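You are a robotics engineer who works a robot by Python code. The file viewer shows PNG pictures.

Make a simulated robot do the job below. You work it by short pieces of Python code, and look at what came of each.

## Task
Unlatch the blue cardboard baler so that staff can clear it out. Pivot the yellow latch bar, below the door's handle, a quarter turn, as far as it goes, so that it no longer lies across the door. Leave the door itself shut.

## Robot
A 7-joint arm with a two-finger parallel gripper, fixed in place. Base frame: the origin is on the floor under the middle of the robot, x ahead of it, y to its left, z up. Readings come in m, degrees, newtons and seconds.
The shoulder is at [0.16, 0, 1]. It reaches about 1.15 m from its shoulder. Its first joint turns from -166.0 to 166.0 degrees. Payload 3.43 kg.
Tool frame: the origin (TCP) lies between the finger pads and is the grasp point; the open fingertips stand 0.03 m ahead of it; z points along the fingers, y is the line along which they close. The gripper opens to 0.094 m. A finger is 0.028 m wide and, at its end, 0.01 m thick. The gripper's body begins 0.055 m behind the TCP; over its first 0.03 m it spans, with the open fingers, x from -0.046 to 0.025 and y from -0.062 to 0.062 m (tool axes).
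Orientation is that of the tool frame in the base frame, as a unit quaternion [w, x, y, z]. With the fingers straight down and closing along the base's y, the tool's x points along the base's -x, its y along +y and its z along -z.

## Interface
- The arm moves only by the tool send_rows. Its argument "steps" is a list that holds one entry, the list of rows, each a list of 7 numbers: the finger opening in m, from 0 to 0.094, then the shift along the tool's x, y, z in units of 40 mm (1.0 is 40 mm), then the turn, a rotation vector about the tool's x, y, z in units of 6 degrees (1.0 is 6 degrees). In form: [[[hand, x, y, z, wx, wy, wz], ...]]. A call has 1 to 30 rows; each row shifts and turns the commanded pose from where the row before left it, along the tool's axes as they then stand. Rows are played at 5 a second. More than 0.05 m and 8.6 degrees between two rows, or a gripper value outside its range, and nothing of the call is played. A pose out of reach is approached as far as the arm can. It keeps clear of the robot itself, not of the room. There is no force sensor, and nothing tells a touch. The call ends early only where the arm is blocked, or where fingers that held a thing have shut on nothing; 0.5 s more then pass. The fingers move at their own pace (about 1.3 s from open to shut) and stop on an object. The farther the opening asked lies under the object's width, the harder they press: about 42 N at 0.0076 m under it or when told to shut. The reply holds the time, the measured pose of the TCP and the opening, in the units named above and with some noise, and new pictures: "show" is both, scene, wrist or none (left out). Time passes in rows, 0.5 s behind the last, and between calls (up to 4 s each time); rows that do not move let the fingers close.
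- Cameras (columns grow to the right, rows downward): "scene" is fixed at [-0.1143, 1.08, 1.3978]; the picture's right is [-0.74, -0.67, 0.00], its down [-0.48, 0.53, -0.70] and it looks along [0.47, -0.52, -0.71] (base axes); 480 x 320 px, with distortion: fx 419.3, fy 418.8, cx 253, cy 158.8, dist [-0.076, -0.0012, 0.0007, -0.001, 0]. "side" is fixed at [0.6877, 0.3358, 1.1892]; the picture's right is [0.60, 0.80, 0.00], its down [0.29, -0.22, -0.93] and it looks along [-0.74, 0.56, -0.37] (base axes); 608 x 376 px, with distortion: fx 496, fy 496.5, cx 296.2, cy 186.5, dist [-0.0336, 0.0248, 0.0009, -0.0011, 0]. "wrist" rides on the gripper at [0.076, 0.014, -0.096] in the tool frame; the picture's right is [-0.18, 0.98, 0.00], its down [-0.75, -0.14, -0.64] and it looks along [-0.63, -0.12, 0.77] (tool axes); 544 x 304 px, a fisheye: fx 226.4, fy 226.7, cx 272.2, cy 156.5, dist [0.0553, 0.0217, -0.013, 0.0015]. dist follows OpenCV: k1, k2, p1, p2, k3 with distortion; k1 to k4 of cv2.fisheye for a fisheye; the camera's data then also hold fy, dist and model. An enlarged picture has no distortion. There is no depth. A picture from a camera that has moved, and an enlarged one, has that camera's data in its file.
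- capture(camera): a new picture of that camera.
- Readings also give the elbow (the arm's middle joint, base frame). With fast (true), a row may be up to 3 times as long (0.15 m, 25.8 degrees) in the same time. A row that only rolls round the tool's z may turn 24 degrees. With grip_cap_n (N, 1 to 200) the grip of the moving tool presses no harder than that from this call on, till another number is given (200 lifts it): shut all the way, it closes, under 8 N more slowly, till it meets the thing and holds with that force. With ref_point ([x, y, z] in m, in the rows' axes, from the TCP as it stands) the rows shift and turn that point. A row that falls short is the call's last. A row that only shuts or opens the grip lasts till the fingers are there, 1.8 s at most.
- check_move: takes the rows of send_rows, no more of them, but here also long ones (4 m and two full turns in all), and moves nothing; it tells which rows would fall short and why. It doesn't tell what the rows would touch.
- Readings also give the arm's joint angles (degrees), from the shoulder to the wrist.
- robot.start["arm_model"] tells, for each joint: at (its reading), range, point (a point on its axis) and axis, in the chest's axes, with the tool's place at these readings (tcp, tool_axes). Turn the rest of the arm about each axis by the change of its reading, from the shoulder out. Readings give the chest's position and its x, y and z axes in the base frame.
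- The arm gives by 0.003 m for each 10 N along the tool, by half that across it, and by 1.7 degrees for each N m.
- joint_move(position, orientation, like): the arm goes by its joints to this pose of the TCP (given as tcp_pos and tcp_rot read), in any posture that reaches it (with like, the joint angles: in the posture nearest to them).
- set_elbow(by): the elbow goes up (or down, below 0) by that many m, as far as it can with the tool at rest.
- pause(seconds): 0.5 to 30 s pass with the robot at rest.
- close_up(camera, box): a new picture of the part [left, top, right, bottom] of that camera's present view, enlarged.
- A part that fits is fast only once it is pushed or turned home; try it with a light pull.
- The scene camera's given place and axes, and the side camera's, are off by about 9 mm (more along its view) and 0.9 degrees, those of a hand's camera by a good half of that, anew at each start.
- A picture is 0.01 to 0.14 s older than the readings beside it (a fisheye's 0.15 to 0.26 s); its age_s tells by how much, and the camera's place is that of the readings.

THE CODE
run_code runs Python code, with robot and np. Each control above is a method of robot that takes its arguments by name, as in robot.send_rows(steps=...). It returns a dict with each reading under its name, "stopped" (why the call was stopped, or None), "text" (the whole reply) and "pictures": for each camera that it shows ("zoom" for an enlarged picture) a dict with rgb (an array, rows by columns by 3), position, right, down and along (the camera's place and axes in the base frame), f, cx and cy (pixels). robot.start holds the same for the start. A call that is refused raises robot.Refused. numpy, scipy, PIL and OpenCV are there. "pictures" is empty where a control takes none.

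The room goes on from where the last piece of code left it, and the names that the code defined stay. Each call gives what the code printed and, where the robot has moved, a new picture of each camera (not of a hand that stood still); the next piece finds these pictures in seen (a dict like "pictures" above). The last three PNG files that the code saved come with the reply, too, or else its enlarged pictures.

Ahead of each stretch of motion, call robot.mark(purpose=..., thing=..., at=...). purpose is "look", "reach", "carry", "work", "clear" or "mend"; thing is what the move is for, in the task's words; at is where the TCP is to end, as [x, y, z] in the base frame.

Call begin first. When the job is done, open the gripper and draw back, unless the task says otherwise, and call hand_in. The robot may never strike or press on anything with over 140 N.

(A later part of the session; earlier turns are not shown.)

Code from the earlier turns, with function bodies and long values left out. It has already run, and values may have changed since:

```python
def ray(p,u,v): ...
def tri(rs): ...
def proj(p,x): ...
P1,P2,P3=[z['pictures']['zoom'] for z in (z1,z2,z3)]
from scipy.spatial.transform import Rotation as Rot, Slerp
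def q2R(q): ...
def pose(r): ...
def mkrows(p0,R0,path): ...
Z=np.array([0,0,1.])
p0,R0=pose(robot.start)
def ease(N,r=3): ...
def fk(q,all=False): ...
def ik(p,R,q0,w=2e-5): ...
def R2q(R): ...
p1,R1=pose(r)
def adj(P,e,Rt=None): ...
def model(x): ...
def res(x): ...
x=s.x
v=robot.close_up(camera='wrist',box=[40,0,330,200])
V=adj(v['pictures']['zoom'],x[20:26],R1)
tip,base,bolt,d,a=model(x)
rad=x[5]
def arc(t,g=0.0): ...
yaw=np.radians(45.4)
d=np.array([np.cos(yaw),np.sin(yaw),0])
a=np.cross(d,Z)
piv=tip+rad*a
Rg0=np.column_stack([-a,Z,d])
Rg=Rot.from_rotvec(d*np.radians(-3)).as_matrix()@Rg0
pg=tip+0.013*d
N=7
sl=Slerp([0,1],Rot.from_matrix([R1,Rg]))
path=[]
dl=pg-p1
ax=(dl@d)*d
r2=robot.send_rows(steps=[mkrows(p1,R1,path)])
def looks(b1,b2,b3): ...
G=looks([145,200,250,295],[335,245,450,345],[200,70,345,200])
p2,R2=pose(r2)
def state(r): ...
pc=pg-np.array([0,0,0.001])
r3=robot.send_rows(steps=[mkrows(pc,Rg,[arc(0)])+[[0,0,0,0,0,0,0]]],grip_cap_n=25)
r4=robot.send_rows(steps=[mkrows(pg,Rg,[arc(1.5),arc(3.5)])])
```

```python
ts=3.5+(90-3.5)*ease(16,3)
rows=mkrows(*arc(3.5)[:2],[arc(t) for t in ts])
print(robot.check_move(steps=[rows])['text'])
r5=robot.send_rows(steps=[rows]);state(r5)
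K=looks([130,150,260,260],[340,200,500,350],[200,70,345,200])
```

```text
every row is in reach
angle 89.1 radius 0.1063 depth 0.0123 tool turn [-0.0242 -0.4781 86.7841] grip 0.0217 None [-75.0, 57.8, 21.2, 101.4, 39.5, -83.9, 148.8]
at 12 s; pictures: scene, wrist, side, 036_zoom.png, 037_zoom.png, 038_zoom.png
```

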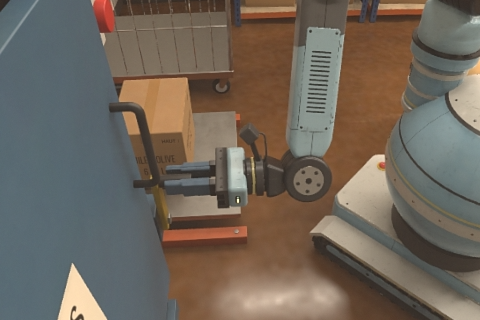

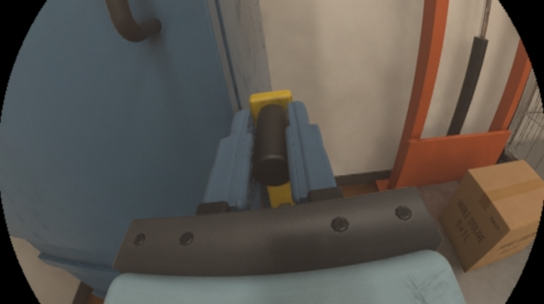

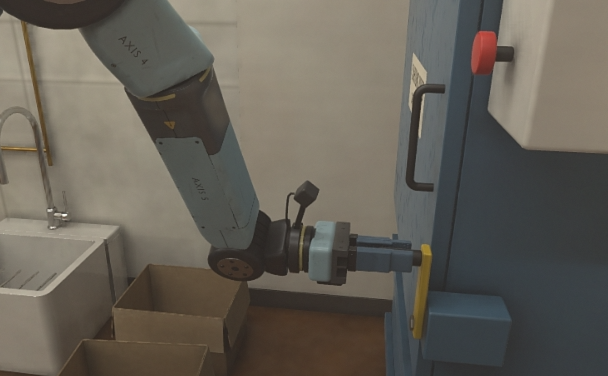

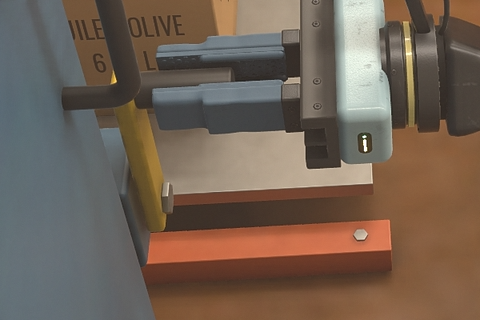

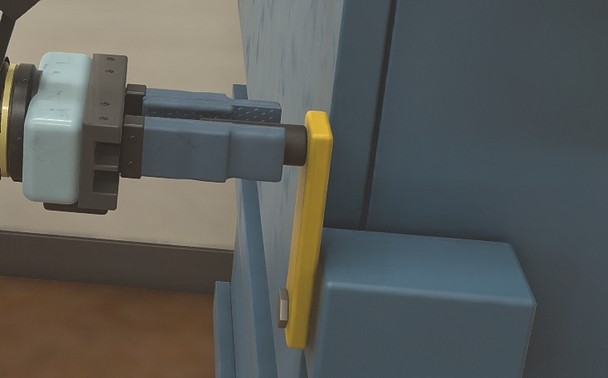

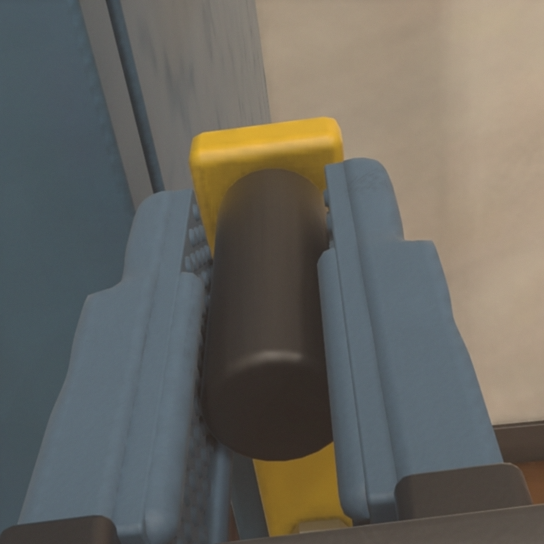

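```python
b=[395,235,455,345]
S0=robot.close_up(camera='scene',box=[135,165,195,235])['pictures']['zoom']
r6=robot.send_rows(steps=[mkrows(*arc(90)[:2],[arc(91.7),arc(93)])]);state(r6)
S1=robot.close_up(camera='scene',box=[135,165,195,235])['pictures']['zoom']
L=looks([130,150,260,260],[340,200,500,350],[200,70,345,200])
```

```text
angle 89.6 radius 0.1063 depth 0.0126 tool turn [-0.4723 -0.0822 89.5444] grip 0.0217 None [-74.5, 58.0, 21.7, 101.4, 39.0, -84.8, 151.4]
at 13 s; pictures: scene, wrist, side, 043_zoom.png, 044_zoom.png, 045_zoom.png
```

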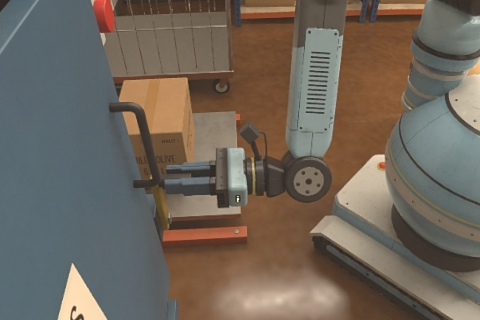

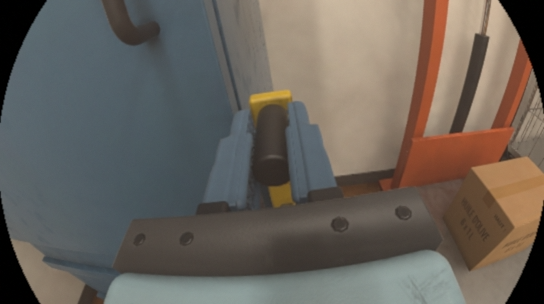

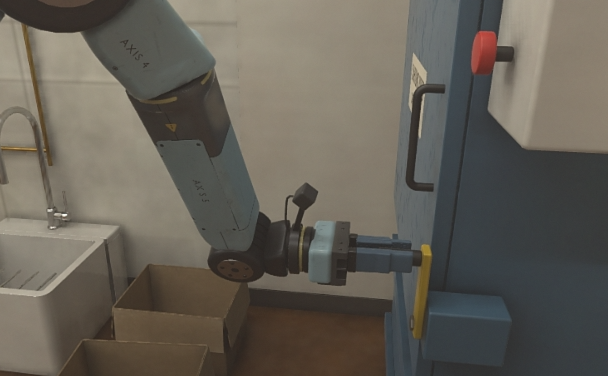

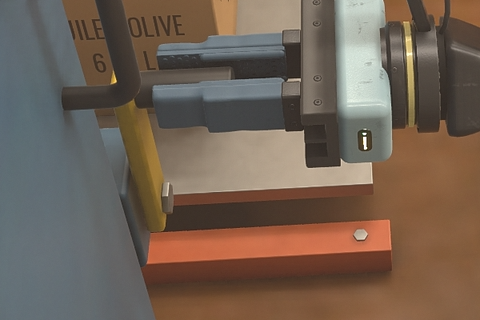

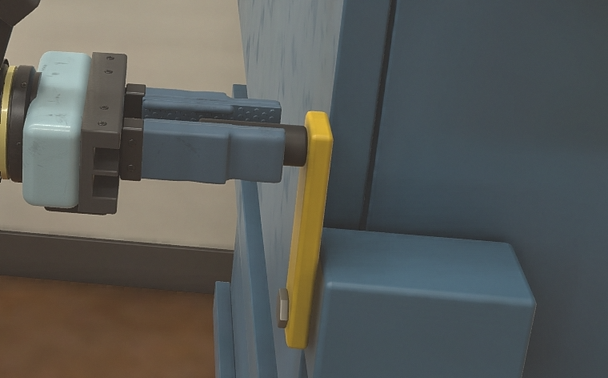

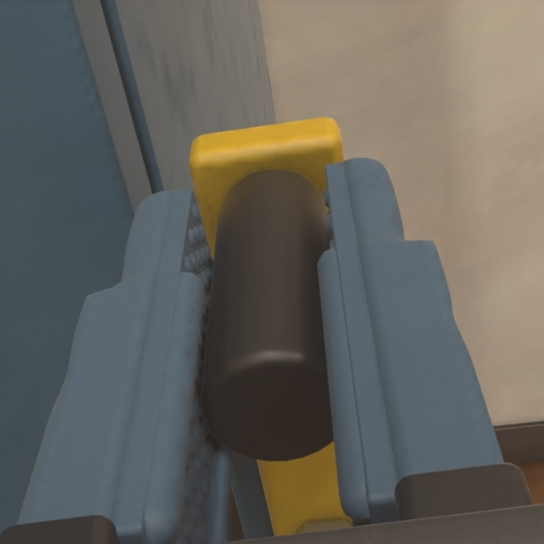

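```python
pe,Re,_=arc(93)
pout=pe-0.15*d
robot.mark(purpose='clear',thing='yellow latch bar',at=[float(v) for v in pout])
path=[(pe-0.15*s_*d,Re,0.094) for s_ in ease(8,3)]
rows=[[0.05,0,0,0,0,0,0]]+mkrows(pe,Re,path)
c=robot.check_move(steps=[rows])['text'];print(c)
if 'every row' in c:
    r7=robot.send_rows(steps=[rows]);state(r7)
M=looks([130,150,260,260],[330,0,608,376],[190,40,360,190])
```

```text
every row is in reach
angle 92.4 radius 0.1070 depth -0.1378 tool turn [-0.4045  0.0158 89.7999] grip 0.0941 None [-79.6, 55.0, 26.5, 117.0, 46.5, -99.1, 157.4]
at 15 s; pictures: scene, wrist, side, 049_zoom.png, 050_zoom.png, 051_zoom.png
```

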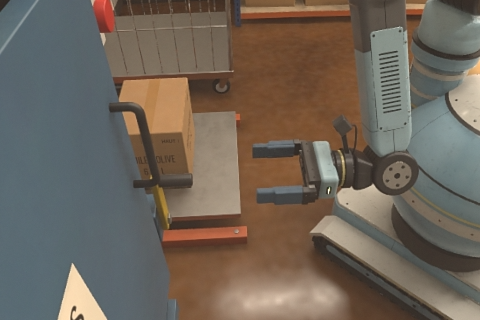

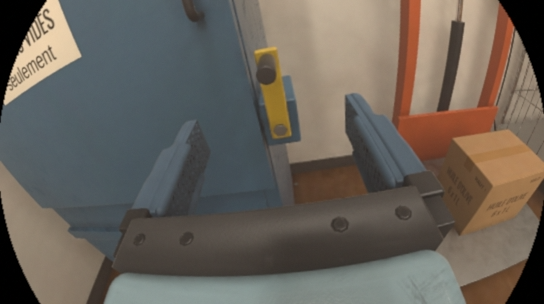

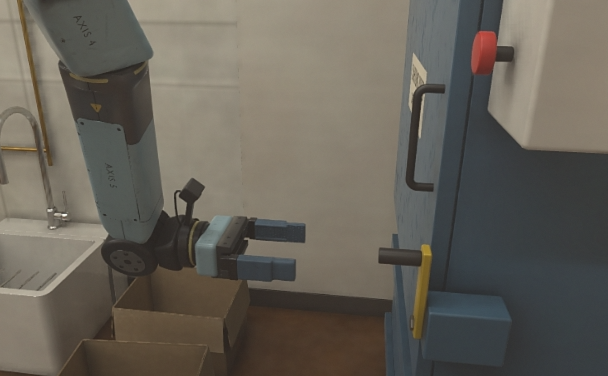

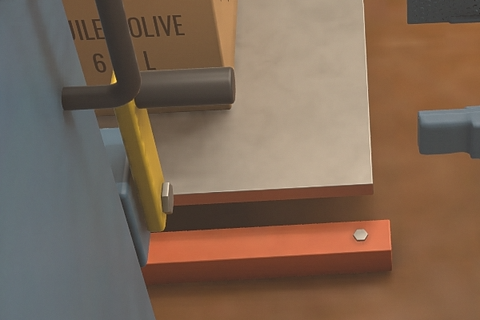

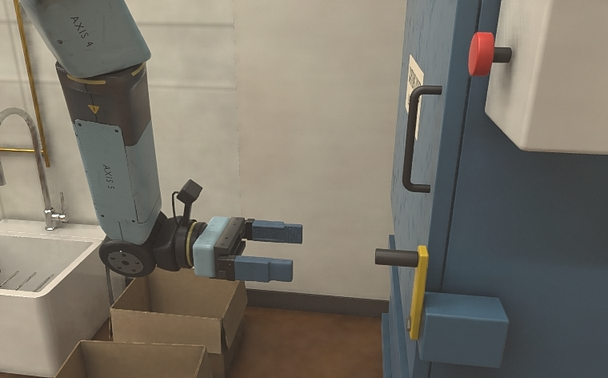

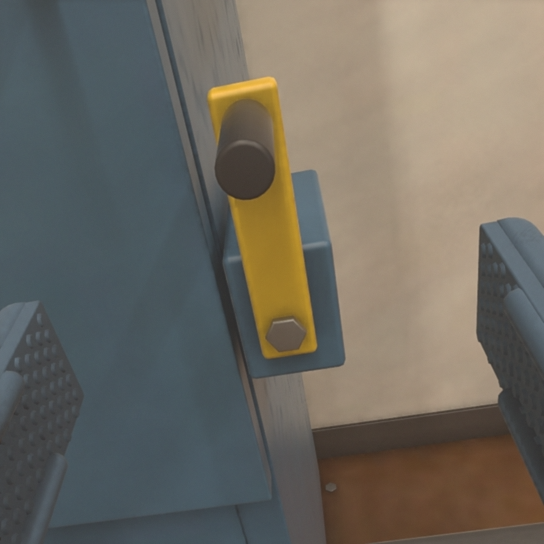

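```python
p7,R7=pose(r7)
A=adj(M[0],x[8:14]);B=adj(M[1],x[14:20]);C=adj(M[2],x[20:26],R7)
t,e=tri([ray(A,232,85),ray(B,376,256),ray(C,245,170)]);bo,e2=tri([ray(A,170,198),ray(B,408,326),ray(C,286,336)])
u=t-bo;print(t,e,bo,e2,np.degrees(np.arctan2(u@Z,-u@a)))
```

```text
[0.2899 0.7853 0.8548] [0.0025, 0.0004, 0.0025] [0.3271 0.8215 0.7474] [0.0026, 0.0005, 0.0027] 89.44955193129063
at 15 s; pictures: none, as the robot has not moved
```

Request:
hand_in()

```text
Handed in.
```

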